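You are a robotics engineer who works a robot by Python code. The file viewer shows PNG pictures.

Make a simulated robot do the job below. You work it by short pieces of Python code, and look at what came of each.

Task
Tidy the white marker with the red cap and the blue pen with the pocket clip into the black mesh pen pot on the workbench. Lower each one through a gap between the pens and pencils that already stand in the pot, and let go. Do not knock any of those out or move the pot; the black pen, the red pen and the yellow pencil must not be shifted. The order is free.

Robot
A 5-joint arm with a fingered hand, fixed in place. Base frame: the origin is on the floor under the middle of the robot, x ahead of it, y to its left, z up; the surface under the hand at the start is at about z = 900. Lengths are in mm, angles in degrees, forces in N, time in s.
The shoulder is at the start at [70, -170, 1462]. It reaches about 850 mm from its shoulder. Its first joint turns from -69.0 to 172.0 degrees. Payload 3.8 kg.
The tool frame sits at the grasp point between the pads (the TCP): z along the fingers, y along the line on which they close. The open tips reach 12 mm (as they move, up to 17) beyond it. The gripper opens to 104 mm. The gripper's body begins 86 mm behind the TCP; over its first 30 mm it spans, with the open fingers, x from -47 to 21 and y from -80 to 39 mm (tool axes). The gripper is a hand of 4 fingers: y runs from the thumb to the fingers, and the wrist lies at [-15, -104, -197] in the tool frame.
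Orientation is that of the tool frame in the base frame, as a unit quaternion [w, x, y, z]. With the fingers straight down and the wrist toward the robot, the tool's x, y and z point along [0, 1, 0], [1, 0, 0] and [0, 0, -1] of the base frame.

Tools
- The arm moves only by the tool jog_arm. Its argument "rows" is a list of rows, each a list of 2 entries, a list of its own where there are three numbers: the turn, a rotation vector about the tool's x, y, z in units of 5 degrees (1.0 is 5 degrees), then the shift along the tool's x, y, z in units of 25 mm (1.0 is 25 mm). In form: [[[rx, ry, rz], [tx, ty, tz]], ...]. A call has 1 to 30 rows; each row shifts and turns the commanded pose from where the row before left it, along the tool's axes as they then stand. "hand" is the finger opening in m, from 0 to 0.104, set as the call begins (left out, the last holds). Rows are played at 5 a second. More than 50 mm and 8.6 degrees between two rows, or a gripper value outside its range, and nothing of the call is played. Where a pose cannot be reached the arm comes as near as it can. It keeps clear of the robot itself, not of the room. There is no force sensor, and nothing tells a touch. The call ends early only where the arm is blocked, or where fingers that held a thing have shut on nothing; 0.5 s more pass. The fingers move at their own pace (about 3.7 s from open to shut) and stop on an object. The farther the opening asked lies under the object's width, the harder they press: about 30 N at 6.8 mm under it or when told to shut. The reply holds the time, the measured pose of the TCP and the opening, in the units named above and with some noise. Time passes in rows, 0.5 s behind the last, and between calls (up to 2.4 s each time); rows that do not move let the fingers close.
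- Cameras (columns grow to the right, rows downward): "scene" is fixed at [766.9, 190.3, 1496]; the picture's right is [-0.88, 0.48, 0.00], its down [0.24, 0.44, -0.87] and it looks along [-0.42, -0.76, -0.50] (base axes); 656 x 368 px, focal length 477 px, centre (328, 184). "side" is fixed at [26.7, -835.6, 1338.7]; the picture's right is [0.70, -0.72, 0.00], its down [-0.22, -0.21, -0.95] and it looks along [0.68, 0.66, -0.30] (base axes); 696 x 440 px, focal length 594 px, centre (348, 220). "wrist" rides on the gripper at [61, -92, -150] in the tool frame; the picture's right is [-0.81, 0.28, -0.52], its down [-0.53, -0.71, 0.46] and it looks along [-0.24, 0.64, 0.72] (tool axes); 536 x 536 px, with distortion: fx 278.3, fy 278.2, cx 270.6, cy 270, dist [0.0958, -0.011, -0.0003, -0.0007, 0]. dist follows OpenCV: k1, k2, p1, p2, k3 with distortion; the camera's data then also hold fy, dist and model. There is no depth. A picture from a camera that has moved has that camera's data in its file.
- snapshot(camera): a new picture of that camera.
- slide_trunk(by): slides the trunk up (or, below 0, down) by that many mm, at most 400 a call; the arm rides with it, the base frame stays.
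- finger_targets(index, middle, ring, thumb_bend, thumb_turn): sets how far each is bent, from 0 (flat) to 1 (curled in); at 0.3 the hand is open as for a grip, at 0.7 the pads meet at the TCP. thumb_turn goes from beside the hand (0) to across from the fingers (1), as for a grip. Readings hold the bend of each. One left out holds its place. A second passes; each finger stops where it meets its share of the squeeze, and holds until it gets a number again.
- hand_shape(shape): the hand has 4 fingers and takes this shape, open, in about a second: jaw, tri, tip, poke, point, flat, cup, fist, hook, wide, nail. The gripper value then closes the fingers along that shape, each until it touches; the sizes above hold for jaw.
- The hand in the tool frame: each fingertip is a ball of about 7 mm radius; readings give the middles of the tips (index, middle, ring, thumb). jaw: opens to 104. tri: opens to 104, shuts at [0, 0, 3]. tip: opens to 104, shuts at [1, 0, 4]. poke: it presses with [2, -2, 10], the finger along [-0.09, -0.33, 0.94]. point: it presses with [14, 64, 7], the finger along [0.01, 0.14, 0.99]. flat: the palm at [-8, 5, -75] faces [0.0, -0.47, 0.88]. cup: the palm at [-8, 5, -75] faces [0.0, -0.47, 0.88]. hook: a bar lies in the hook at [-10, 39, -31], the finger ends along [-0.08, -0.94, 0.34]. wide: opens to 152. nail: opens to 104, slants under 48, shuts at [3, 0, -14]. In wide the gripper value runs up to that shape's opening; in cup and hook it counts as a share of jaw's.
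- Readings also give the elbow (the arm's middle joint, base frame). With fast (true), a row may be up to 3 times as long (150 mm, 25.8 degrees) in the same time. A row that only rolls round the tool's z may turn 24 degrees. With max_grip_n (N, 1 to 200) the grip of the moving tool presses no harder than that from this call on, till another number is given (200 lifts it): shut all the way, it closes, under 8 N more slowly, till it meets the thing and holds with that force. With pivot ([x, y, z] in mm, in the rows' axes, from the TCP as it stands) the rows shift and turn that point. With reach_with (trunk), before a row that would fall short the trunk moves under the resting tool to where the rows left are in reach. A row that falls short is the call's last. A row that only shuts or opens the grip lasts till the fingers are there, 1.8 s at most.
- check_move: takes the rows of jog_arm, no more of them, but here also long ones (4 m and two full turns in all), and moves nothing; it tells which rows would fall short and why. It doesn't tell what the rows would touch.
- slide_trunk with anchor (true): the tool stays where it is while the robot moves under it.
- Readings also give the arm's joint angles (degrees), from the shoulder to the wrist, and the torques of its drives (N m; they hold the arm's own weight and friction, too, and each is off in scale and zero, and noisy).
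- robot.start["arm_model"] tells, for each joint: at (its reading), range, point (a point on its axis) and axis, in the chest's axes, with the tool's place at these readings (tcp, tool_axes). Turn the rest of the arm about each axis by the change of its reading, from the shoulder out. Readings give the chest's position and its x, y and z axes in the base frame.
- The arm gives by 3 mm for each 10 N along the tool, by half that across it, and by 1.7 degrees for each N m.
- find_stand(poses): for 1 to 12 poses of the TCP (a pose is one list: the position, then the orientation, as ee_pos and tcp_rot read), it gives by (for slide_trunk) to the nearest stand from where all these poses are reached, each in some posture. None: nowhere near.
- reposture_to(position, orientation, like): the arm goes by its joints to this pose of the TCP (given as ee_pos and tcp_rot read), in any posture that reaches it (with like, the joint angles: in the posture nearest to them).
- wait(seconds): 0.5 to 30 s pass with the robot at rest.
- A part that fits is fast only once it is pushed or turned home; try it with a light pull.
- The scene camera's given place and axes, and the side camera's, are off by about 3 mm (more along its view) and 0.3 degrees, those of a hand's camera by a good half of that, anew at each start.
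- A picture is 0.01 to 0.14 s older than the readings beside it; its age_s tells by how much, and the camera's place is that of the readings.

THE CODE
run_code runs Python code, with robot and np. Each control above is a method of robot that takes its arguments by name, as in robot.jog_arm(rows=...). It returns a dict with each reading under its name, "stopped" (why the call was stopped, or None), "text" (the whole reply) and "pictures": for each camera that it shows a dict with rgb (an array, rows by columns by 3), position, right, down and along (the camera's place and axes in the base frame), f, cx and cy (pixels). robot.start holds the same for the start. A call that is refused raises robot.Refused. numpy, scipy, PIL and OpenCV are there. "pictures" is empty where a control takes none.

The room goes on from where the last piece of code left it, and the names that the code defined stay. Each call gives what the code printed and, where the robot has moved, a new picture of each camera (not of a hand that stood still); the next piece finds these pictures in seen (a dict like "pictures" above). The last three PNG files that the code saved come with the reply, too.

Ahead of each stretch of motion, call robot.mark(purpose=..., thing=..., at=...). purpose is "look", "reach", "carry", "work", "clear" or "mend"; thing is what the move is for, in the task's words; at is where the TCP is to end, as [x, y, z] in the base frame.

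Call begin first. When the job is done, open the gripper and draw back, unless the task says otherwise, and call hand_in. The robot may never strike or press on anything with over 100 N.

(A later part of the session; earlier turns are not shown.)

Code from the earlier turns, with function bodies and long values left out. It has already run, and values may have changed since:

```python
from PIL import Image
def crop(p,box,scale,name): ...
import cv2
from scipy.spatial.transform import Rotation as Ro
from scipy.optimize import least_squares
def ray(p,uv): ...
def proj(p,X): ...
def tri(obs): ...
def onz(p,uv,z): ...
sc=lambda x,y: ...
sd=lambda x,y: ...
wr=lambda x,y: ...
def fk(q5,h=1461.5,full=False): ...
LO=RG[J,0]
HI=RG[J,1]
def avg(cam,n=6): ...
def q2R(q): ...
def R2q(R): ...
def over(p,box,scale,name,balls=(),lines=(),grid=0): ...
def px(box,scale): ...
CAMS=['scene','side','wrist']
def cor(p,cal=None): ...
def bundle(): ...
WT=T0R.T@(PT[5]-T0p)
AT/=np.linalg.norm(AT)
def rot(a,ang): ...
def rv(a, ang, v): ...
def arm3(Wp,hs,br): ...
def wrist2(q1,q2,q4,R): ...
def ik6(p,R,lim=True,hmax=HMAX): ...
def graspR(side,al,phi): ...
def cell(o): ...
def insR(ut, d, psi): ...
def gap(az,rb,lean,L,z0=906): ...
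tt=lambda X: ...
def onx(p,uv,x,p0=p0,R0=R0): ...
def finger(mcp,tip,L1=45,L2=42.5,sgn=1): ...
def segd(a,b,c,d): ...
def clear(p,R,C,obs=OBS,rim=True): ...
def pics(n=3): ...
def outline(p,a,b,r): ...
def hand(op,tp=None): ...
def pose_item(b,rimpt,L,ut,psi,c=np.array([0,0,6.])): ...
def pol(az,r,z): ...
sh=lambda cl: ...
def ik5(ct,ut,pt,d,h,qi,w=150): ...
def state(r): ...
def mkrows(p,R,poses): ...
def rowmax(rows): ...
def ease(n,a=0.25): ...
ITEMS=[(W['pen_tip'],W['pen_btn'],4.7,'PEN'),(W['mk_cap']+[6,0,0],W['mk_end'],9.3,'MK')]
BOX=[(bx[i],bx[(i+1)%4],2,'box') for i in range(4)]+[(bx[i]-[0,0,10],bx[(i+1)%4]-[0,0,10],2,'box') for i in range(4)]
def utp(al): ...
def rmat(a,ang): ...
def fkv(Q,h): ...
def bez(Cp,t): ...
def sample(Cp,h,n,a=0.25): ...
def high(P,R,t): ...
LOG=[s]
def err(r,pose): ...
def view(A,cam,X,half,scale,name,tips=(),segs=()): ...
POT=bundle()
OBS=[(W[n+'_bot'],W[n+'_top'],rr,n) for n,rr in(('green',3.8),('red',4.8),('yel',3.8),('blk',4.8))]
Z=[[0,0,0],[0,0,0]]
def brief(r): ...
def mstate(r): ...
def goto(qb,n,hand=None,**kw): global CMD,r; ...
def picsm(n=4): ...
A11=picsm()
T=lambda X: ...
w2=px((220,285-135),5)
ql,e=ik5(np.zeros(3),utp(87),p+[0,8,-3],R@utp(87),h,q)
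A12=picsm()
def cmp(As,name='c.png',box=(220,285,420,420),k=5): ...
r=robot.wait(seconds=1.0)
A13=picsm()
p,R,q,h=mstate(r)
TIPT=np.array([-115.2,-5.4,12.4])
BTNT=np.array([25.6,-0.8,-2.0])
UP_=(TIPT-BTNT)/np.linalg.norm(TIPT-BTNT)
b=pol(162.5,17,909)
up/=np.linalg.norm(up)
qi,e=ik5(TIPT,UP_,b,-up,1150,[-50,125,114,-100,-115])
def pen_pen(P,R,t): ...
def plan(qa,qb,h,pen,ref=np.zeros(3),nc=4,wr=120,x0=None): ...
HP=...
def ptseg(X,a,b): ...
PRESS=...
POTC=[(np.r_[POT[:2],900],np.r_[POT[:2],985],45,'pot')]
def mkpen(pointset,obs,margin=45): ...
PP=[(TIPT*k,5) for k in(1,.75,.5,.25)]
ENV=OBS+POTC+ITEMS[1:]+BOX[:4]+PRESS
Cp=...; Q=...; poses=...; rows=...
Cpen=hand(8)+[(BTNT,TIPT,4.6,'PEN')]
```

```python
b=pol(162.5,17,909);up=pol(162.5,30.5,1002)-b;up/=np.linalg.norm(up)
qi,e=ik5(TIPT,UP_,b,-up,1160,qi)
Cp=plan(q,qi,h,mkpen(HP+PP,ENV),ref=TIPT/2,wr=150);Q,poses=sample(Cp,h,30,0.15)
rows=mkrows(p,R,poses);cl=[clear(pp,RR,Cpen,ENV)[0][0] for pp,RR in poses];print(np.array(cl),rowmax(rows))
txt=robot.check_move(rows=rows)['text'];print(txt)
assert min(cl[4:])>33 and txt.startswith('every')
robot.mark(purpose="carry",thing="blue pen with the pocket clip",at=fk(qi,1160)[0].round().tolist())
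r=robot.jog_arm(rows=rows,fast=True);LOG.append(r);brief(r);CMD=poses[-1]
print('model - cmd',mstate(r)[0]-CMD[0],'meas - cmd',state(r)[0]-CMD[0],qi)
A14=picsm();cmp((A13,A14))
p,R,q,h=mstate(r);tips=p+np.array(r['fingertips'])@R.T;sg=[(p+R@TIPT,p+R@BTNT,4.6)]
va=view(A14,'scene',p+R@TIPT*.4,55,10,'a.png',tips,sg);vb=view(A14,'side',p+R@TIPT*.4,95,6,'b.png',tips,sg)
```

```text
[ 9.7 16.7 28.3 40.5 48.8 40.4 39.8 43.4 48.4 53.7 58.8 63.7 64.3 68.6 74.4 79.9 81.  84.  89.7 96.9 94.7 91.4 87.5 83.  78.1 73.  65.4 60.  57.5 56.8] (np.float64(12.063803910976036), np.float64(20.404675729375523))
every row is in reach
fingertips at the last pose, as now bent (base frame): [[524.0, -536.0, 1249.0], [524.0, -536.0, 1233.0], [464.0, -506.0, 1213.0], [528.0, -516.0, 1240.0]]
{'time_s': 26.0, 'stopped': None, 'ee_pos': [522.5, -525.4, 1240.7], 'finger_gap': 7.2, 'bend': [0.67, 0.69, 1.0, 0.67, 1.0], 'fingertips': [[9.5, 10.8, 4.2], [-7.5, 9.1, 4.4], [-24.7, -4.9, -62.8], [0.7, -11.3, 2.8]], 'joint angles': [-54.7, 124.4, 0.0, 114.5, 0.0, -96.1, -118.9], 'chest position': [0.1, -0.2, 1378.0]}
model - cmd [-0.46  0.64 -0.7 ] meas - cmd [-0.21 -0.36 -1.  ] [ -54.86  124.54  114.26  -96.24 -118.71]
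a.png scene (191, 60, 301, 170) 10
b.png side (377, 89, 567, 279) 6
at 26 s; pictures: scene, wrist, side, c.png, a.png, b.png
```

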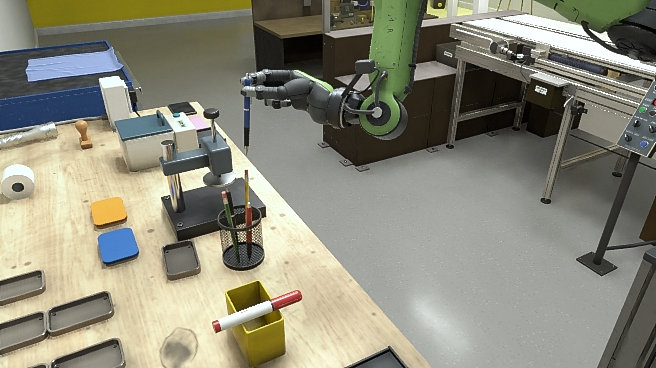

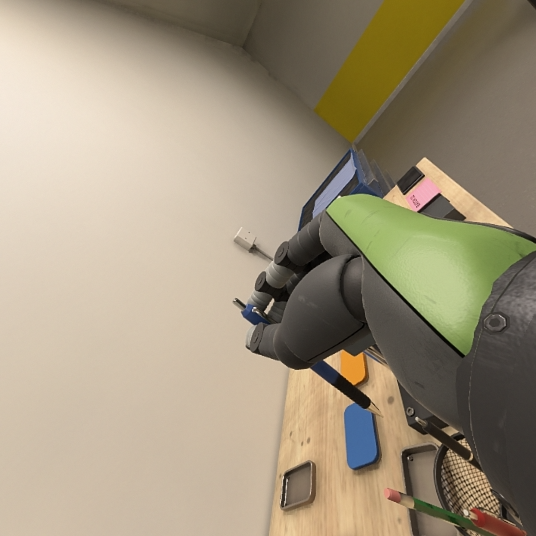

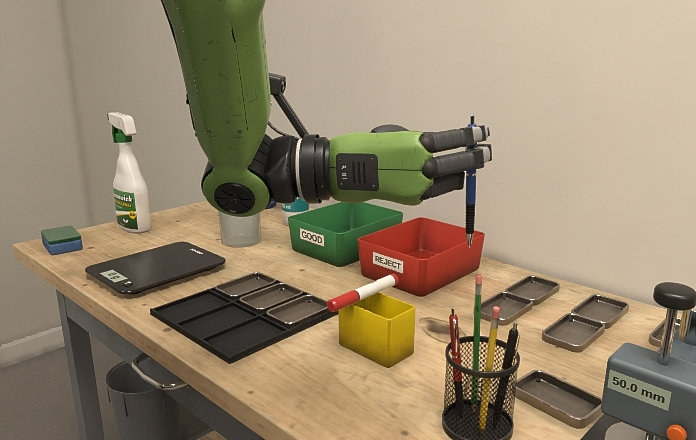

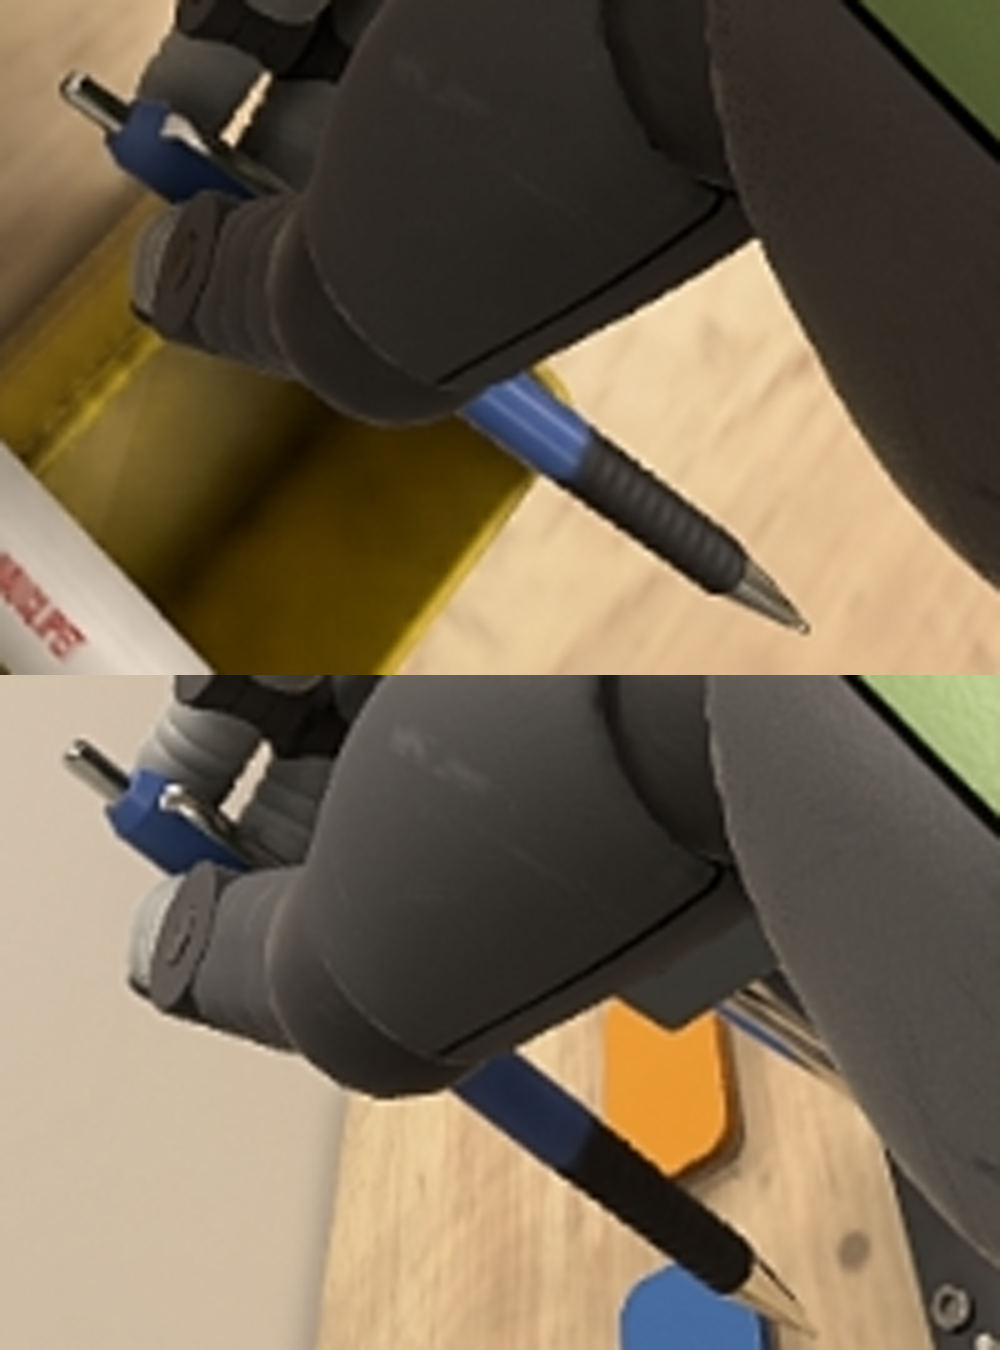

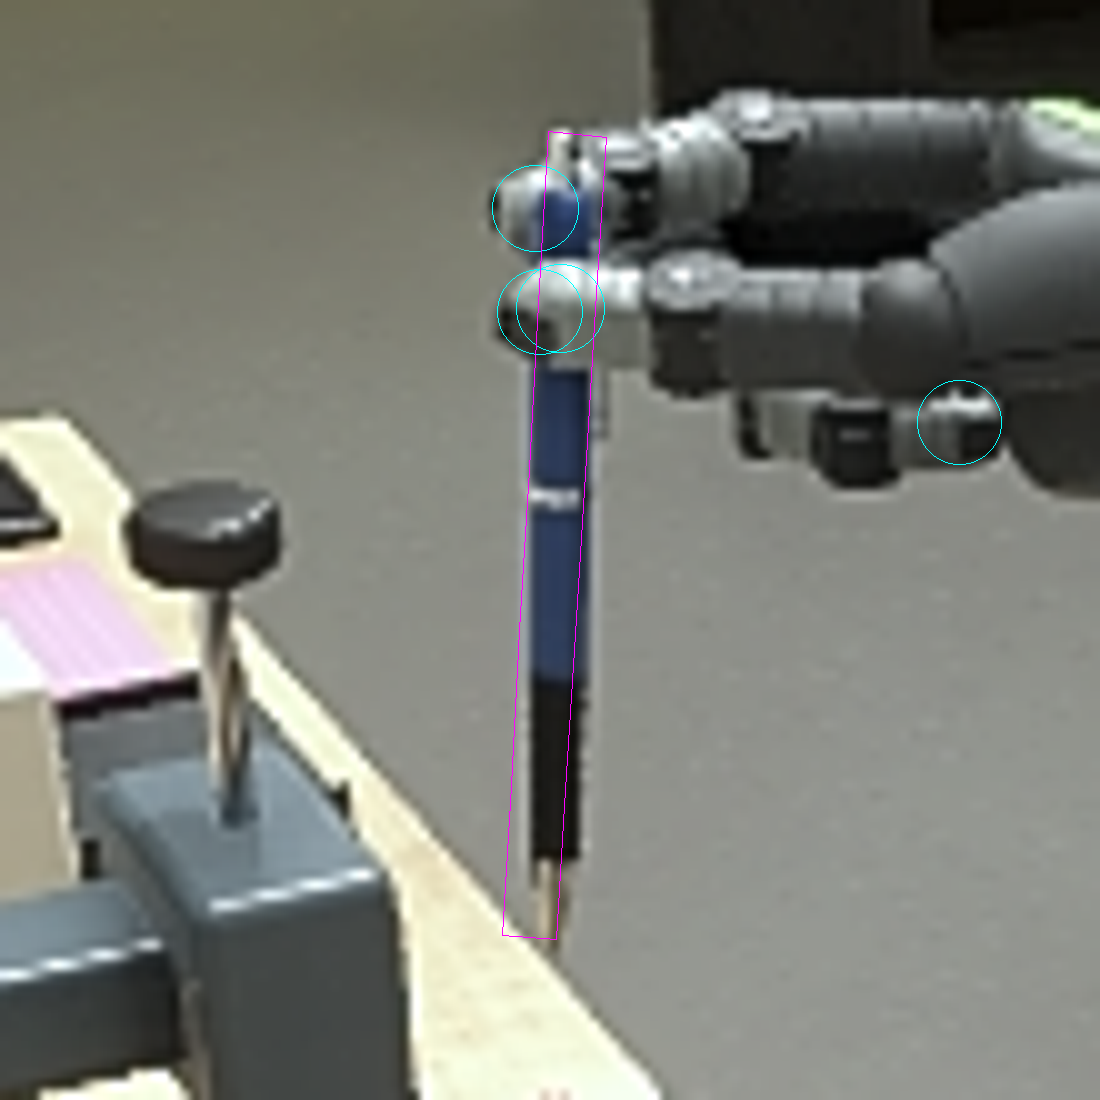

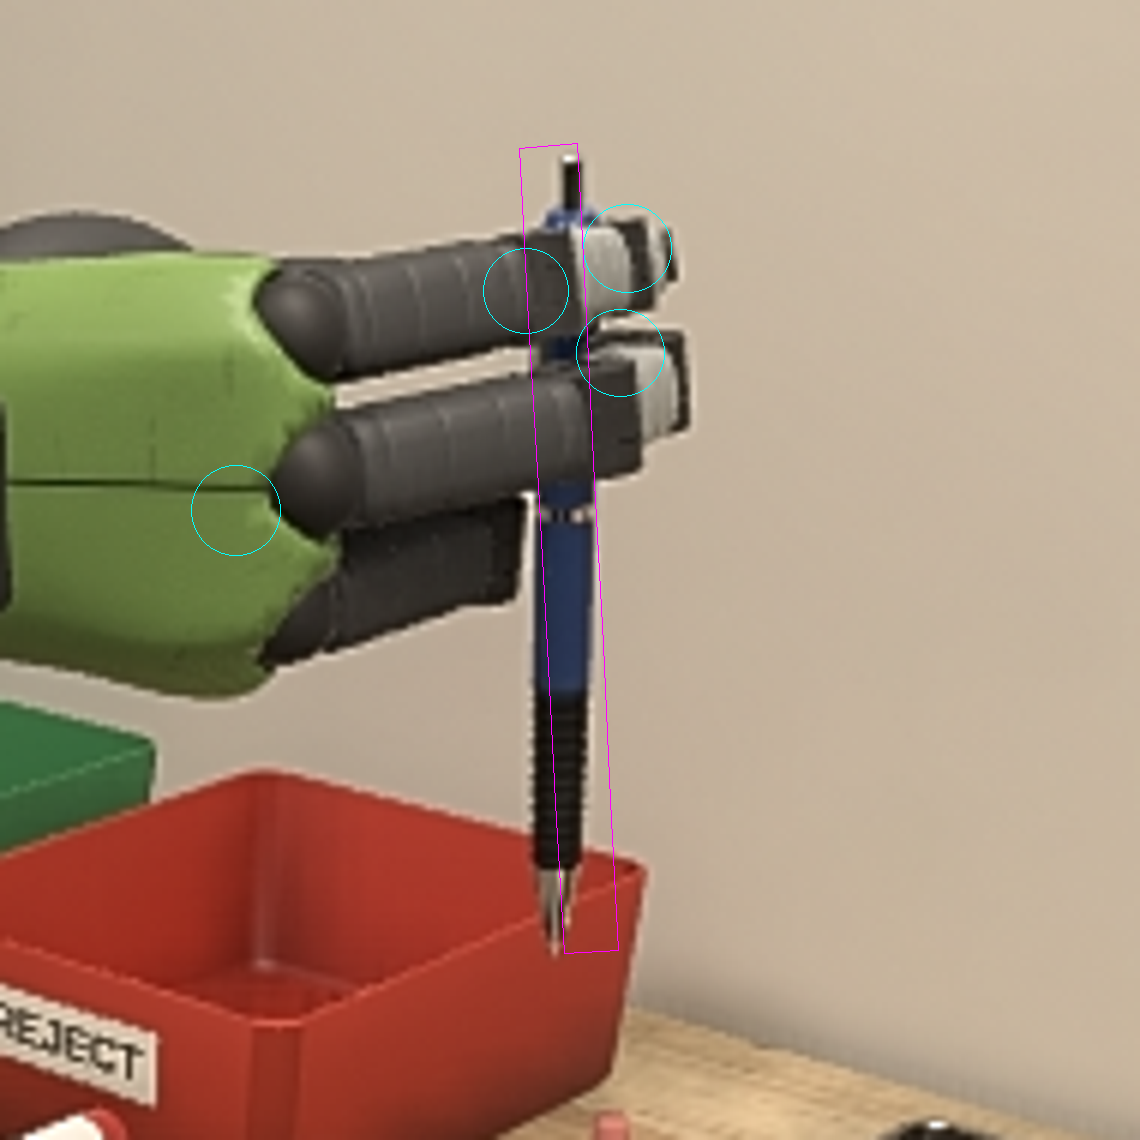

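```python
S,D,Wr=[cor(A14[c]) for c in CAMS]
T=lambda X:R.T@(X-p)
tip,e=tri([(S,va(553,950)),(D,vb(555,958)),(Wr,w2(815,1340))]);print('tip',tip,e,T(tip))
btn,e=tri([(S,va(566,131)),(D,vb(571,156)),(Wr,w2(71,749))]);print('btn',btn,e,T(btn),np.linalg.norm(btn-tip))
cone,e=tri([(S,va(555,858)),(D,vb(558,866)),(Wr,w2(735,1272))]);print('cone',cone,e,T(cone))
g,e=tri([(S,va(558,678)),(D,vb(561,694)),(Wr,w2(578,1148))]);print('grip',g,e,T(g))
print(tri([(S,va(555,858)),(D,vb(558,866))]),tri([(S,va(566,131)),(D,vb(571,156))]))
u=(cone-btn)/np.linalg.norm(cone-btn);tip=btn+141*u
TIPT,BTNT=T(tip),T(btn);UP_=R.T@u;print(TIPT,BTNT)
def hand2(dy=0):
    A=lambda *x:np.array(x,float);C=[]
    ch={'idx':([A(11,28.5,-78.6),A(10,28+dy*.8,-33),A(9.5,20+dy,-9),A(9,10.3+dy,4)],(10,9,7.5)),
        'mid':([A(-11,32,-76.5),A(-10,40+dy*.8,-32),A(-9,24.5+dy,-6.5),A(-8.5,9.5+dy,4)],(10,9,7.5)),
        'th':([A(10,-27,-84),A(5,-23-dy*.6,-48),A(1.5,-20-dy,-17),A(.5,-11.3-dy,3.5)],(13,10,8.5)),
        'ring':([A(-33,28.5,-78.6),A(-31,26,-36),A(-27,-1,-40),A(-25,-6.6,-55)],(10.5,9,8))}
    for n,(P,rs) in ch.items(): C+=[(P[i],P[i+1],rs[i],n+str(i+1)) for i in range(3)]
    for x in(8,-12,-32): C+=[(A(x,24,-81.),A(x,-45,-118.),15,'palm')]
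    return C+[(WT+AT*62,WT,52,'wrist'),(A(61,-92,-150.),A(66,-105,-165.),22,'cam')]
for rb,az in((17,162.5),(14,162.5),(12,162.5),(14,160.5)):
    b=pol(az,rb,906);up=pol(az,30.5,997)-b;up/=np.linalg.norm(up)
    qi,e=ik5(TIPT,UP_,b,-up,1160,qi);pi,Ri=fk(qi,1160)
    print(rb,az,qi,round(e,2),pi,pi+Ri@WT,sh(clear(pi,Ri,hand2(3))),sh(clear(pi,Ri,[(BTNT,TIPT,4.6,'PEN')])))
```

```text
tip [ 537.42 -521.39 1125.5 ] [array([-0.33,  0.34]), array([ 0.28, -1.42]), array([ 2.23, -0.12])] [-115.61  -11.02    9.56]
btn [ 521.03 -525.14 1266.08] [array([-0.26,  0.17]), array([-0.24, -1.16]), array([1.51, 0.08])] [25.05  1.95 -0.05] 141.58233172711857
cone [ 535.33 -521.99 1142.66] [array([-0.35,  0.14]), array([ 0.09, -1.03]), array([1.84, 0.06])] [-98.45  -9.27   8.33]
grip [ 531.6  -522.75 1174.58] [array([-0.33,  0.28]), array([-0.03, -1.17]), array([ 1.62, -0.26])] [-66.51  -6.41   6.12]
(array([ 534.22, -522.83, 1142.16]), [array([0.11, 0.08]), array([ 0.16, -0.15])]) (array([ 519.91, -526.42, 1265.53]), [array([0.15, 0.19]), array([ 0.23, -0.35])])
[-115.06  -10.78    9.46] [25.05  1.95 -0.05]
17 162.5 [ -59.25  127.15  112.49 -100.41 -115.97] 0.0 [ 521.71 -523.4  1020.44] [ 359.23 -375.03  979.75] [(7.5, 'mid3', 'rim'), (8.7, 'th3', 'red'), (9.0, 'mid2', 'rim')] [(3.0, 'PEN', 'rim'), (9.5, 'PEN', 'red'), (12.4, 'PEN', 'yel')]
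14 162.5 [ -61.05  128.1   111.57 -101.97 -113.37] 0.0 [ 521.08 -523.21 1019.78] [ 359.41 -375.86  972.65] [(6.9, 'mid3', 'rim'), (8.5, 'mid2', 'rim'), (9.2, 'th3', 'red')] [(3.1, 'PEN', 'rim'), (8.5, 'PEN', 'red'), (11.8, 'PEN', 'yel')]
12 162.5 [ -62.23  128.7   110.91 -102.97 -111.69] 0.0 [ 520.69 -523.09 1019.29] [ 359.55 -376.6   967.9 ] [(6.5, 'mid3', 'rim'), (8.1, 'mid2', 'rim'), (9.5, 'th3', 'red')] [(3.3, 'PEN', 'rim'), (8.0, 'PEN', 'red'), (11.7, 'PEN', 'yel')]
14 160.5 [ -61.24  128.32  111.56 -102.23 -113.48] 0.0 [ 521.46 -522.07 1019.79] [ 359.5  -375.24  972.08] [(7.1, 'mid3', 'rim'), (8.3, 'mid2', 'rim'), (8.4, 'th3', 'red')] [(3.1, 'PEN', 'rim'), (8.0, 'PEN', 'red'), (12.3, 'PEN', 'yel')]
at 26 s; pictures: none, as the robot has not moved
```

```python
off=R.T@np.array([-.7,-.6,-.3]);TIPT=TIPT+off;BTNT=BTNT+off
b=pol(162.5,15,907);up=pol(162.5,28.3,997)-b;up/=np.linalg.norm(up)
qi,e=ik5(TIPT,UP_,b,-up,1162,qi);pi,Ri=fk(qi,1162)
print(qi,e,pi,[sh(clear(pi+[0,0,dz],Ri,hand2(0)))[:2] for dz in(0,15,30,45,60)])
robot.mark(purpose="carry",thing="blue pen with the pocket clip",at=pi.round().tolist())
goto(qi,3)
r=robot.slide_trunk(by=-140);LOG.append(r);brief(r)
A15=picsm()
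p,R,q,h=mstate(r);tips=p+np.array(r['fingertips'])@R.T;sg=[(p+R@TIPT,p+R@BTNT,4.6)]
cmp((A14,A15))
va=view(A15,'scene',[545,-530,1010],65,8,'a.png',tips,sg);vb=view(A15,'side',[545,-530,1020],100,6,'b.png',tips,sg)
```

```text
[ -59.54  127.5   111.98  -99.95 -115.68] 3.0967381812493667e-13 [ 524.37 -523.41 1021.73] [[(8.1, 'mid2', 'rim'), (8.6, 'mid3', 'rim')], [(8.7, 'mid2', 'yel'), (9.3, 'th3', 'red')], [(8.7, 'mid2', 'yel'), (10.1, 'mid3', 'yel')], [(8.8, 'mid2', 'yel'), (10.3, 'mid3', 'yel')], [(9.0, 'mid2', 'yel'), (10.5, 'mid3', 'yel')]]
{'time_s': 27.0, 'stopped': None, 'ee_pos': [525.7, -525.6, 1237.4], 'finger_gap': 7.2, 'bend': [0.67, 0.69, 1.0, 0.67, 1.0], 'fingertips': [[9.5, 10.8, 4.2], [-7.5, 9.1, 4.4], [-24.7, -4.9, -62.8], [0.7, -11.3, 2.8]], 'joint angles': [-59.4, 127.4, 0.0, 111.8, 0.0, -99.8, -116.0], 'chest position': [0.1, -0.1, 1378.0]}
model - cmd [ 0.43 -1.23  0.8 ] meas - cmd [ 1.33 -2.19 -0.33]
{'time_s': 28.9, 'stopped': None, 'ee_pos': [525.6, -525.2, 1098.0], 'finger_gap': 7.2, 'bend': [0.67, 0.69, 1.0, 0.67, 1.0], 'fingertips': [[9.5, 10.8, 4.2], [-7.5, 9.1, 4.4], [-24.7, -4.9, -62.8], [0.7, -11.3, 2.8]], 'joint angles': [-59.7, 127.7, 0.0, 111.5, 0.0, -100.1, -115.4], 'chest position': [-0.3, -1.1, 1237.5]}
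a.png scene (180, 145, 310, 275) 8
b.png side (374, 237, 574, 437) 6
at 29 s; pictures: scene, wrist, side, c.png, a.png, b.png
```

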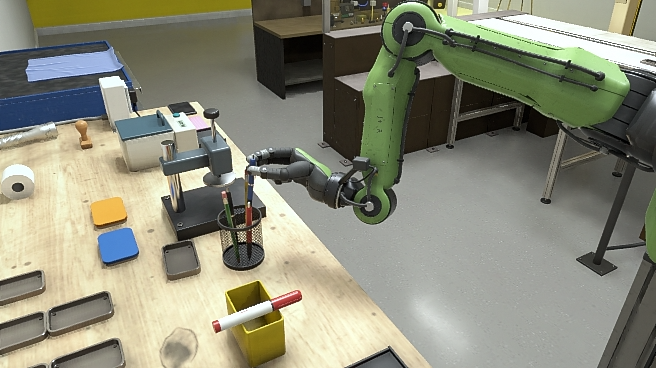

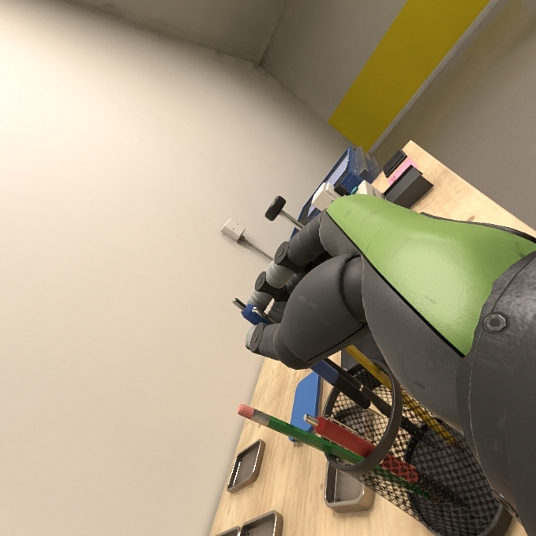

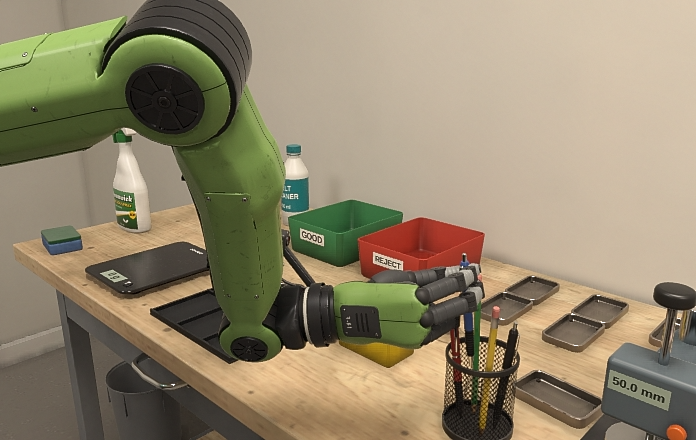

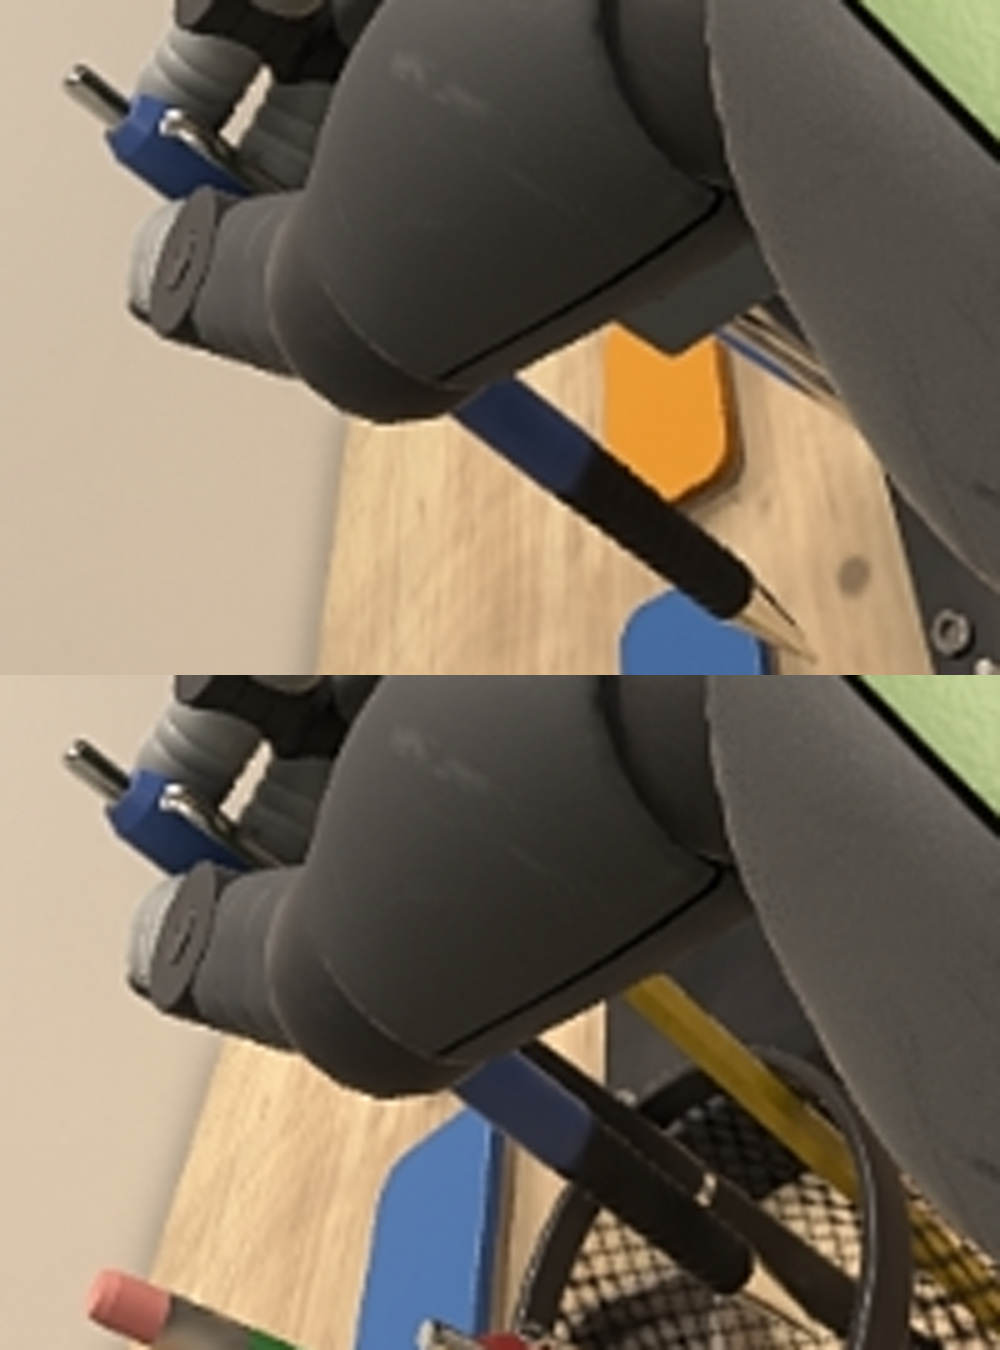

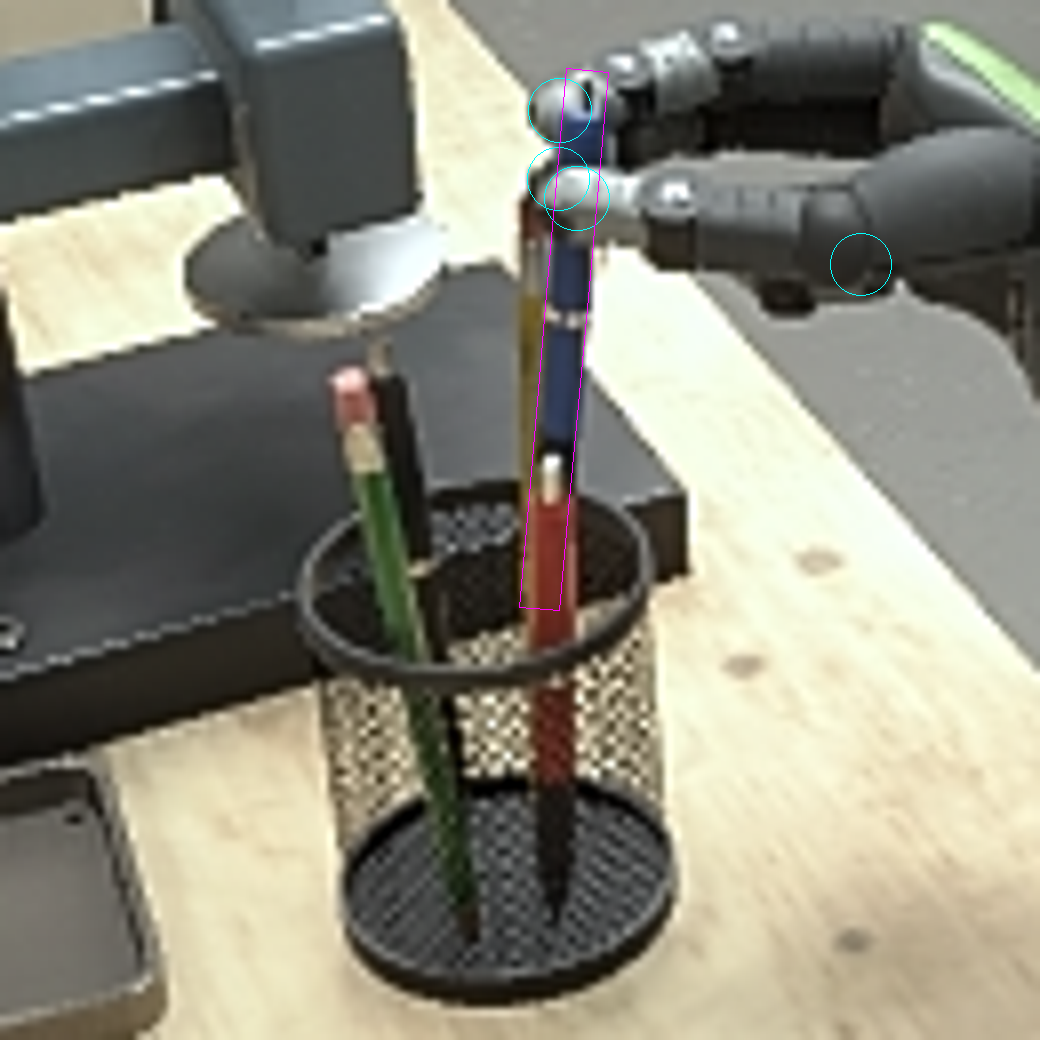

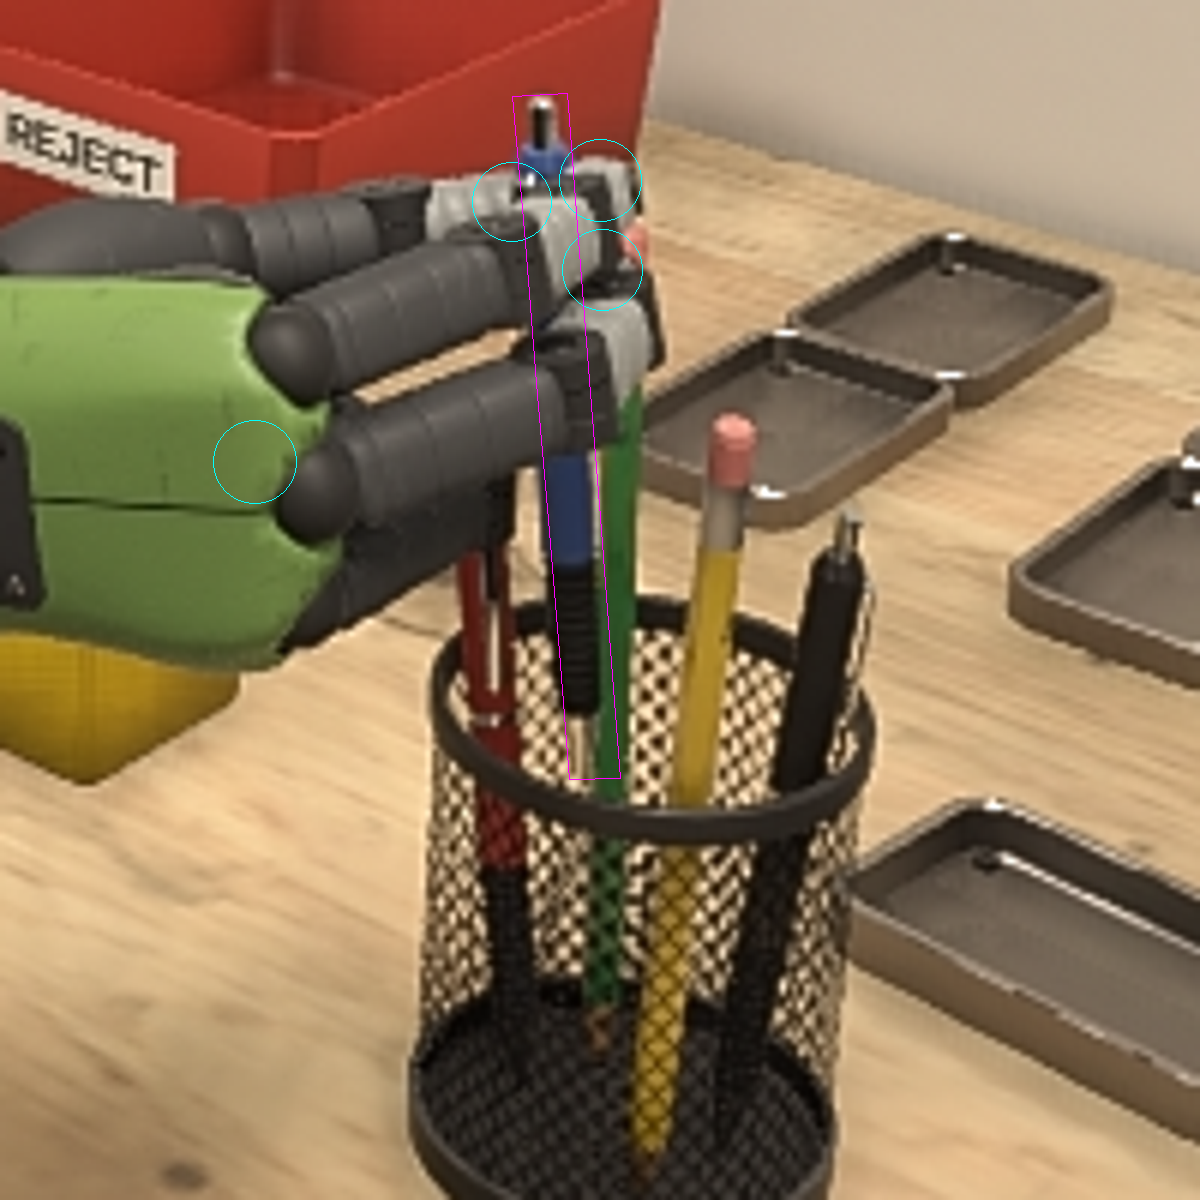

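```python
tipw=p+R@TIPT;dz=907.5-tipw[2];print(tipw,dz,sh(clear(p+[0,0,dz],R,hand2(3))),sh(clear(p+[0,0,dz],R,[(BTNT,TIPT,4.6,'PEN')])))
r=robot.slide_trunk(by=float(dz));LOG.append(r);brief(r)
A16=picsm()
p,R,q,h=mstate(r);tips=p+np.array(r['fingertips'])@R.T;sg=[(p+R@TIPT,p+R@BTNT,4.6)];print(sg)
cmp((A15,A16),box=(200,230,430,430),k=3)
va=view(A16,'scene',[545,-530,990],60,9,'a.png',(),sg);vb=view(A16,'side',[545,-530,995],90,6,'b.png',(),sg)
```

```text
[ 543.63 -531.07  984.6 ] -77.10136592675872 [(6.0, 'th3', 'red'), (6.3, 'mid3', 'yel'), (6.4, 'mid2', 'yel')] [(6.8, 'PEN', 'rim'), (9.4, 'PEN', 'red'), (10.7, 'PEN', 'yel')]
{'time_s': 30.3, 'stopped': None, 'ee_pos': [525.2, -525.9, 1021.7], 'finger_gap': 7.2, 'bend': [0.67, 0.69, 1.0, 0.67, 1.0], 'fingertips': [[9.5, 10.8, 4.2], [-7.5, 9.1, 4.4], [-24.7, -4.9, -62.8], [0.7, -11.3, 2.8]], 'joint angles': [-59.6, 127.6, 0.0, 111.6, 0.0, -100.0, -115.5], 'chest position': [0.1, -0.8, 1159.2]}
[(array([ 543.14, -530.88,  905.94]), array([ 522.63, -524.09, 1045.28]), 4.6)]
a.png scene (186, 159, 306, 279) 9
b.png side (383, 267, 563, 447) 6
at 30 s; pictures: scene, wrist, side, c.png, a.png, b.png
```

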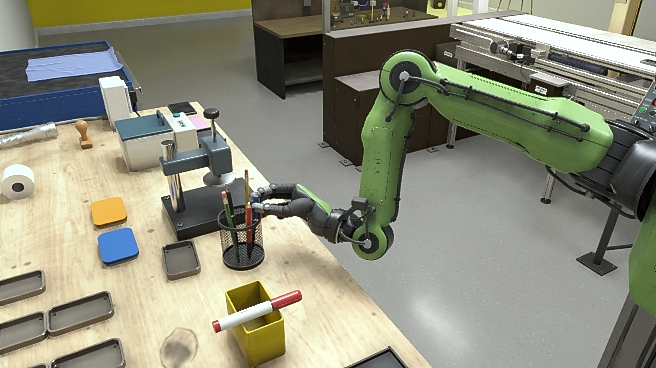

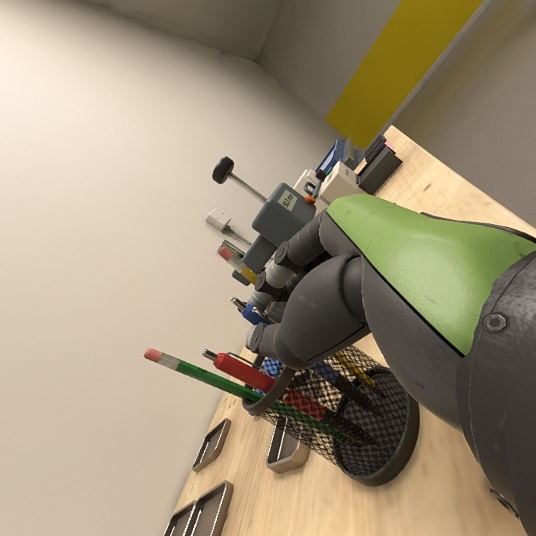

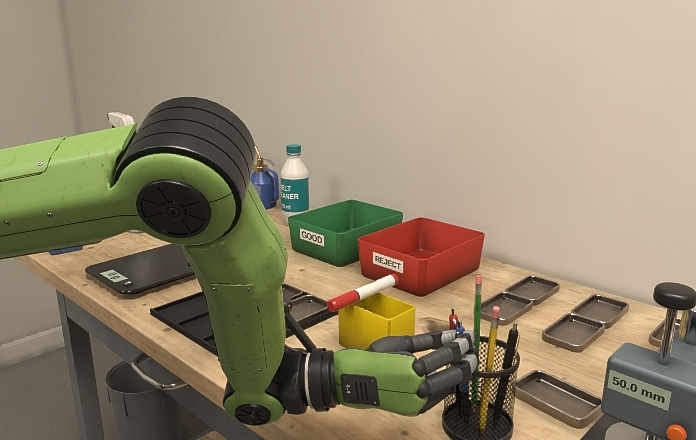

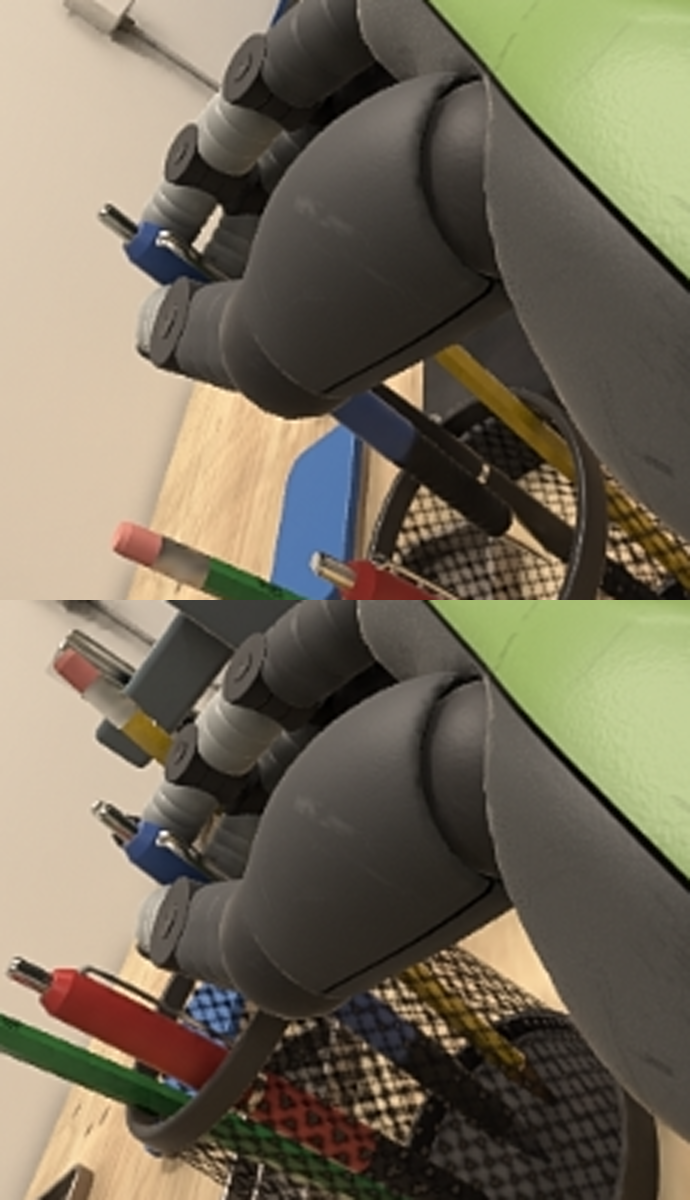

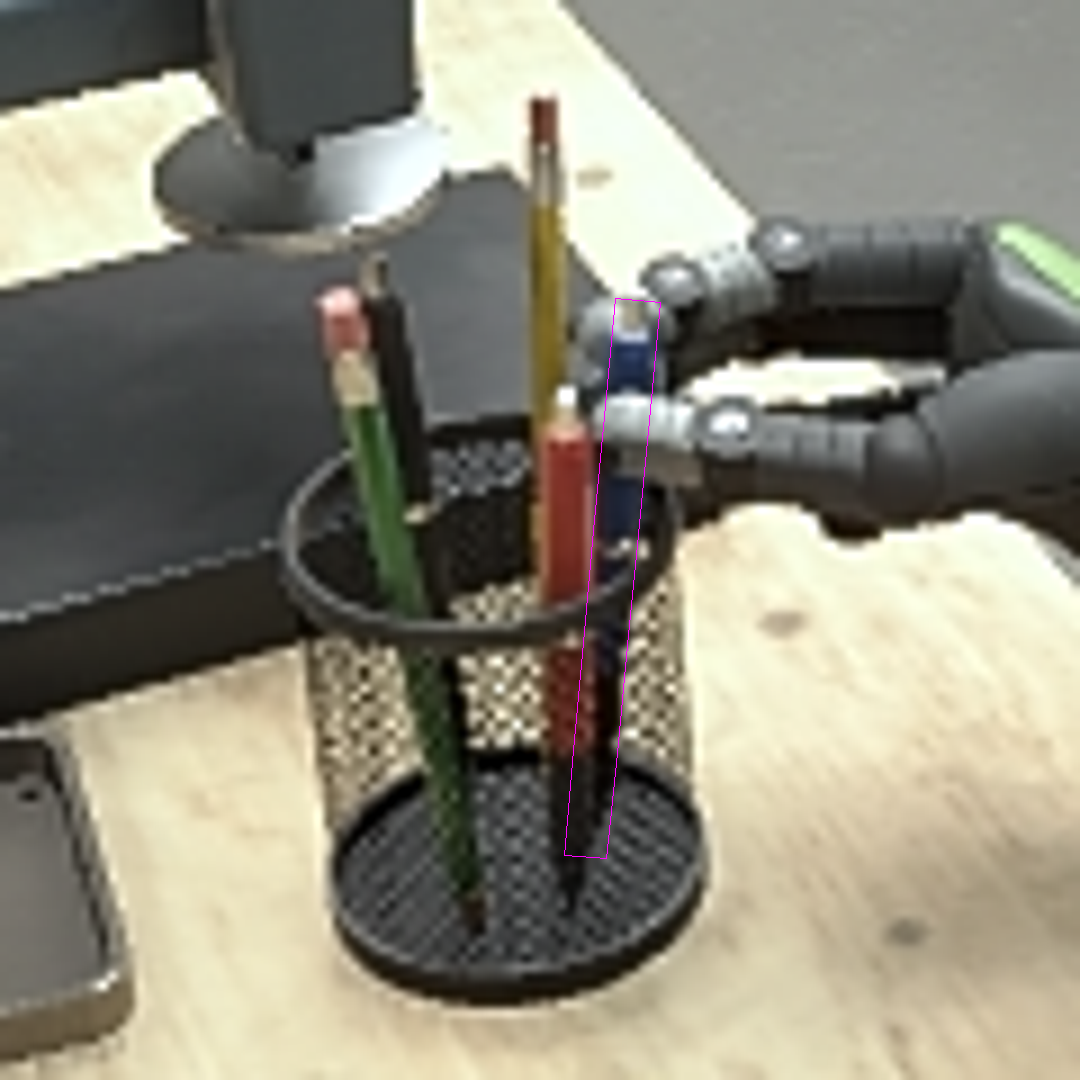

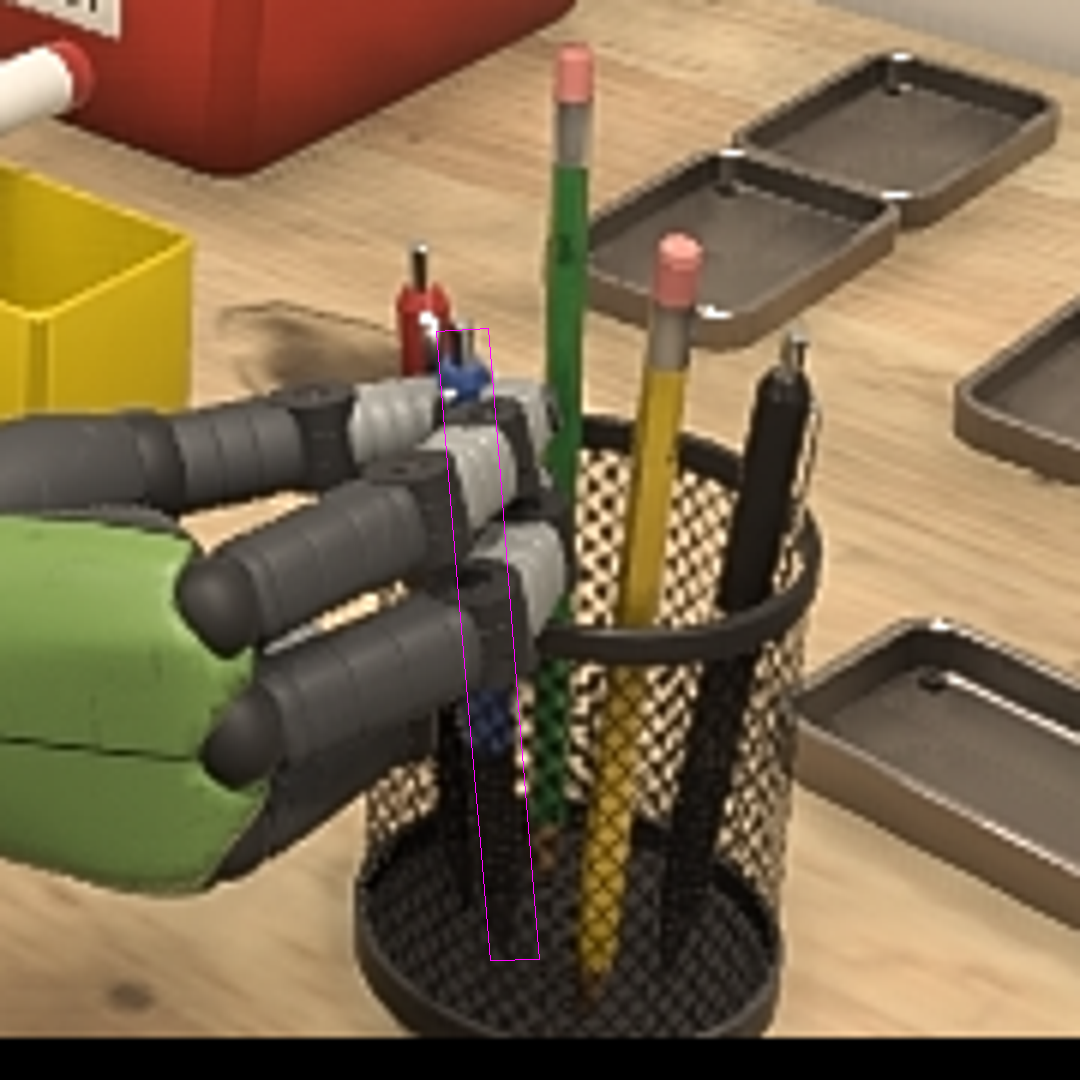

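```python
robot.mark(purpose="clear",thing="blue pen with the pocket clip",at=(p+[-4,1,85]).round().tolist())
ql,e=ik5(np.zeros(3),UP_,p+4*np.array([np.cos(np.radians(165)),np.sin(np.radians(165)),0]),R@UP_,h,q)
poses=[fk(q+(ql-q)*t,h) for t in(.5,1)]
r=robot.jog_arm(rows=mkrows(p,R,poses)+[Z]*2,hand=0.015);LOG.append(r);brief(r)
A17=picsm()
p,R,q,h=mstate(r);tips=p+np.array(r['fingertips'])@R.T
cmp((A16,A17),box=(190,230,430,450),k=3)
va=view(A17,'scene',[545,-530,990],60,9,'a.png');vb=view(A17,'side',[545,-530,1000],85,7,'b.png')
```

```text
{'time_s': 31.6, 'stopped': None, 'ee_pos': [521.8, -523.2, 1021.5], 'finger_gap': 12.9, 'bend': [0.64, 0.64, 0.96, 0.65, 1.0], 'fingertips': [[9.4, 14.8, 4.0], [-7.9, 14.2, 4.0], [-24.6, -7.0, -56.9], [0.5, -14.9, 2.4]], 'joint angles': [-59.7, 127.5, 0.0, 112.3, 0.0, -100.9, -115.5], 'chest position': [0.3, -1.1, 1159.2]}
a.png scene (186, 159, 306, 279) 9
b.png side (388, 268, 558, 438) 7
at 32 s; pictures: scene, wrist, side, c.png, a.png, b.png
```

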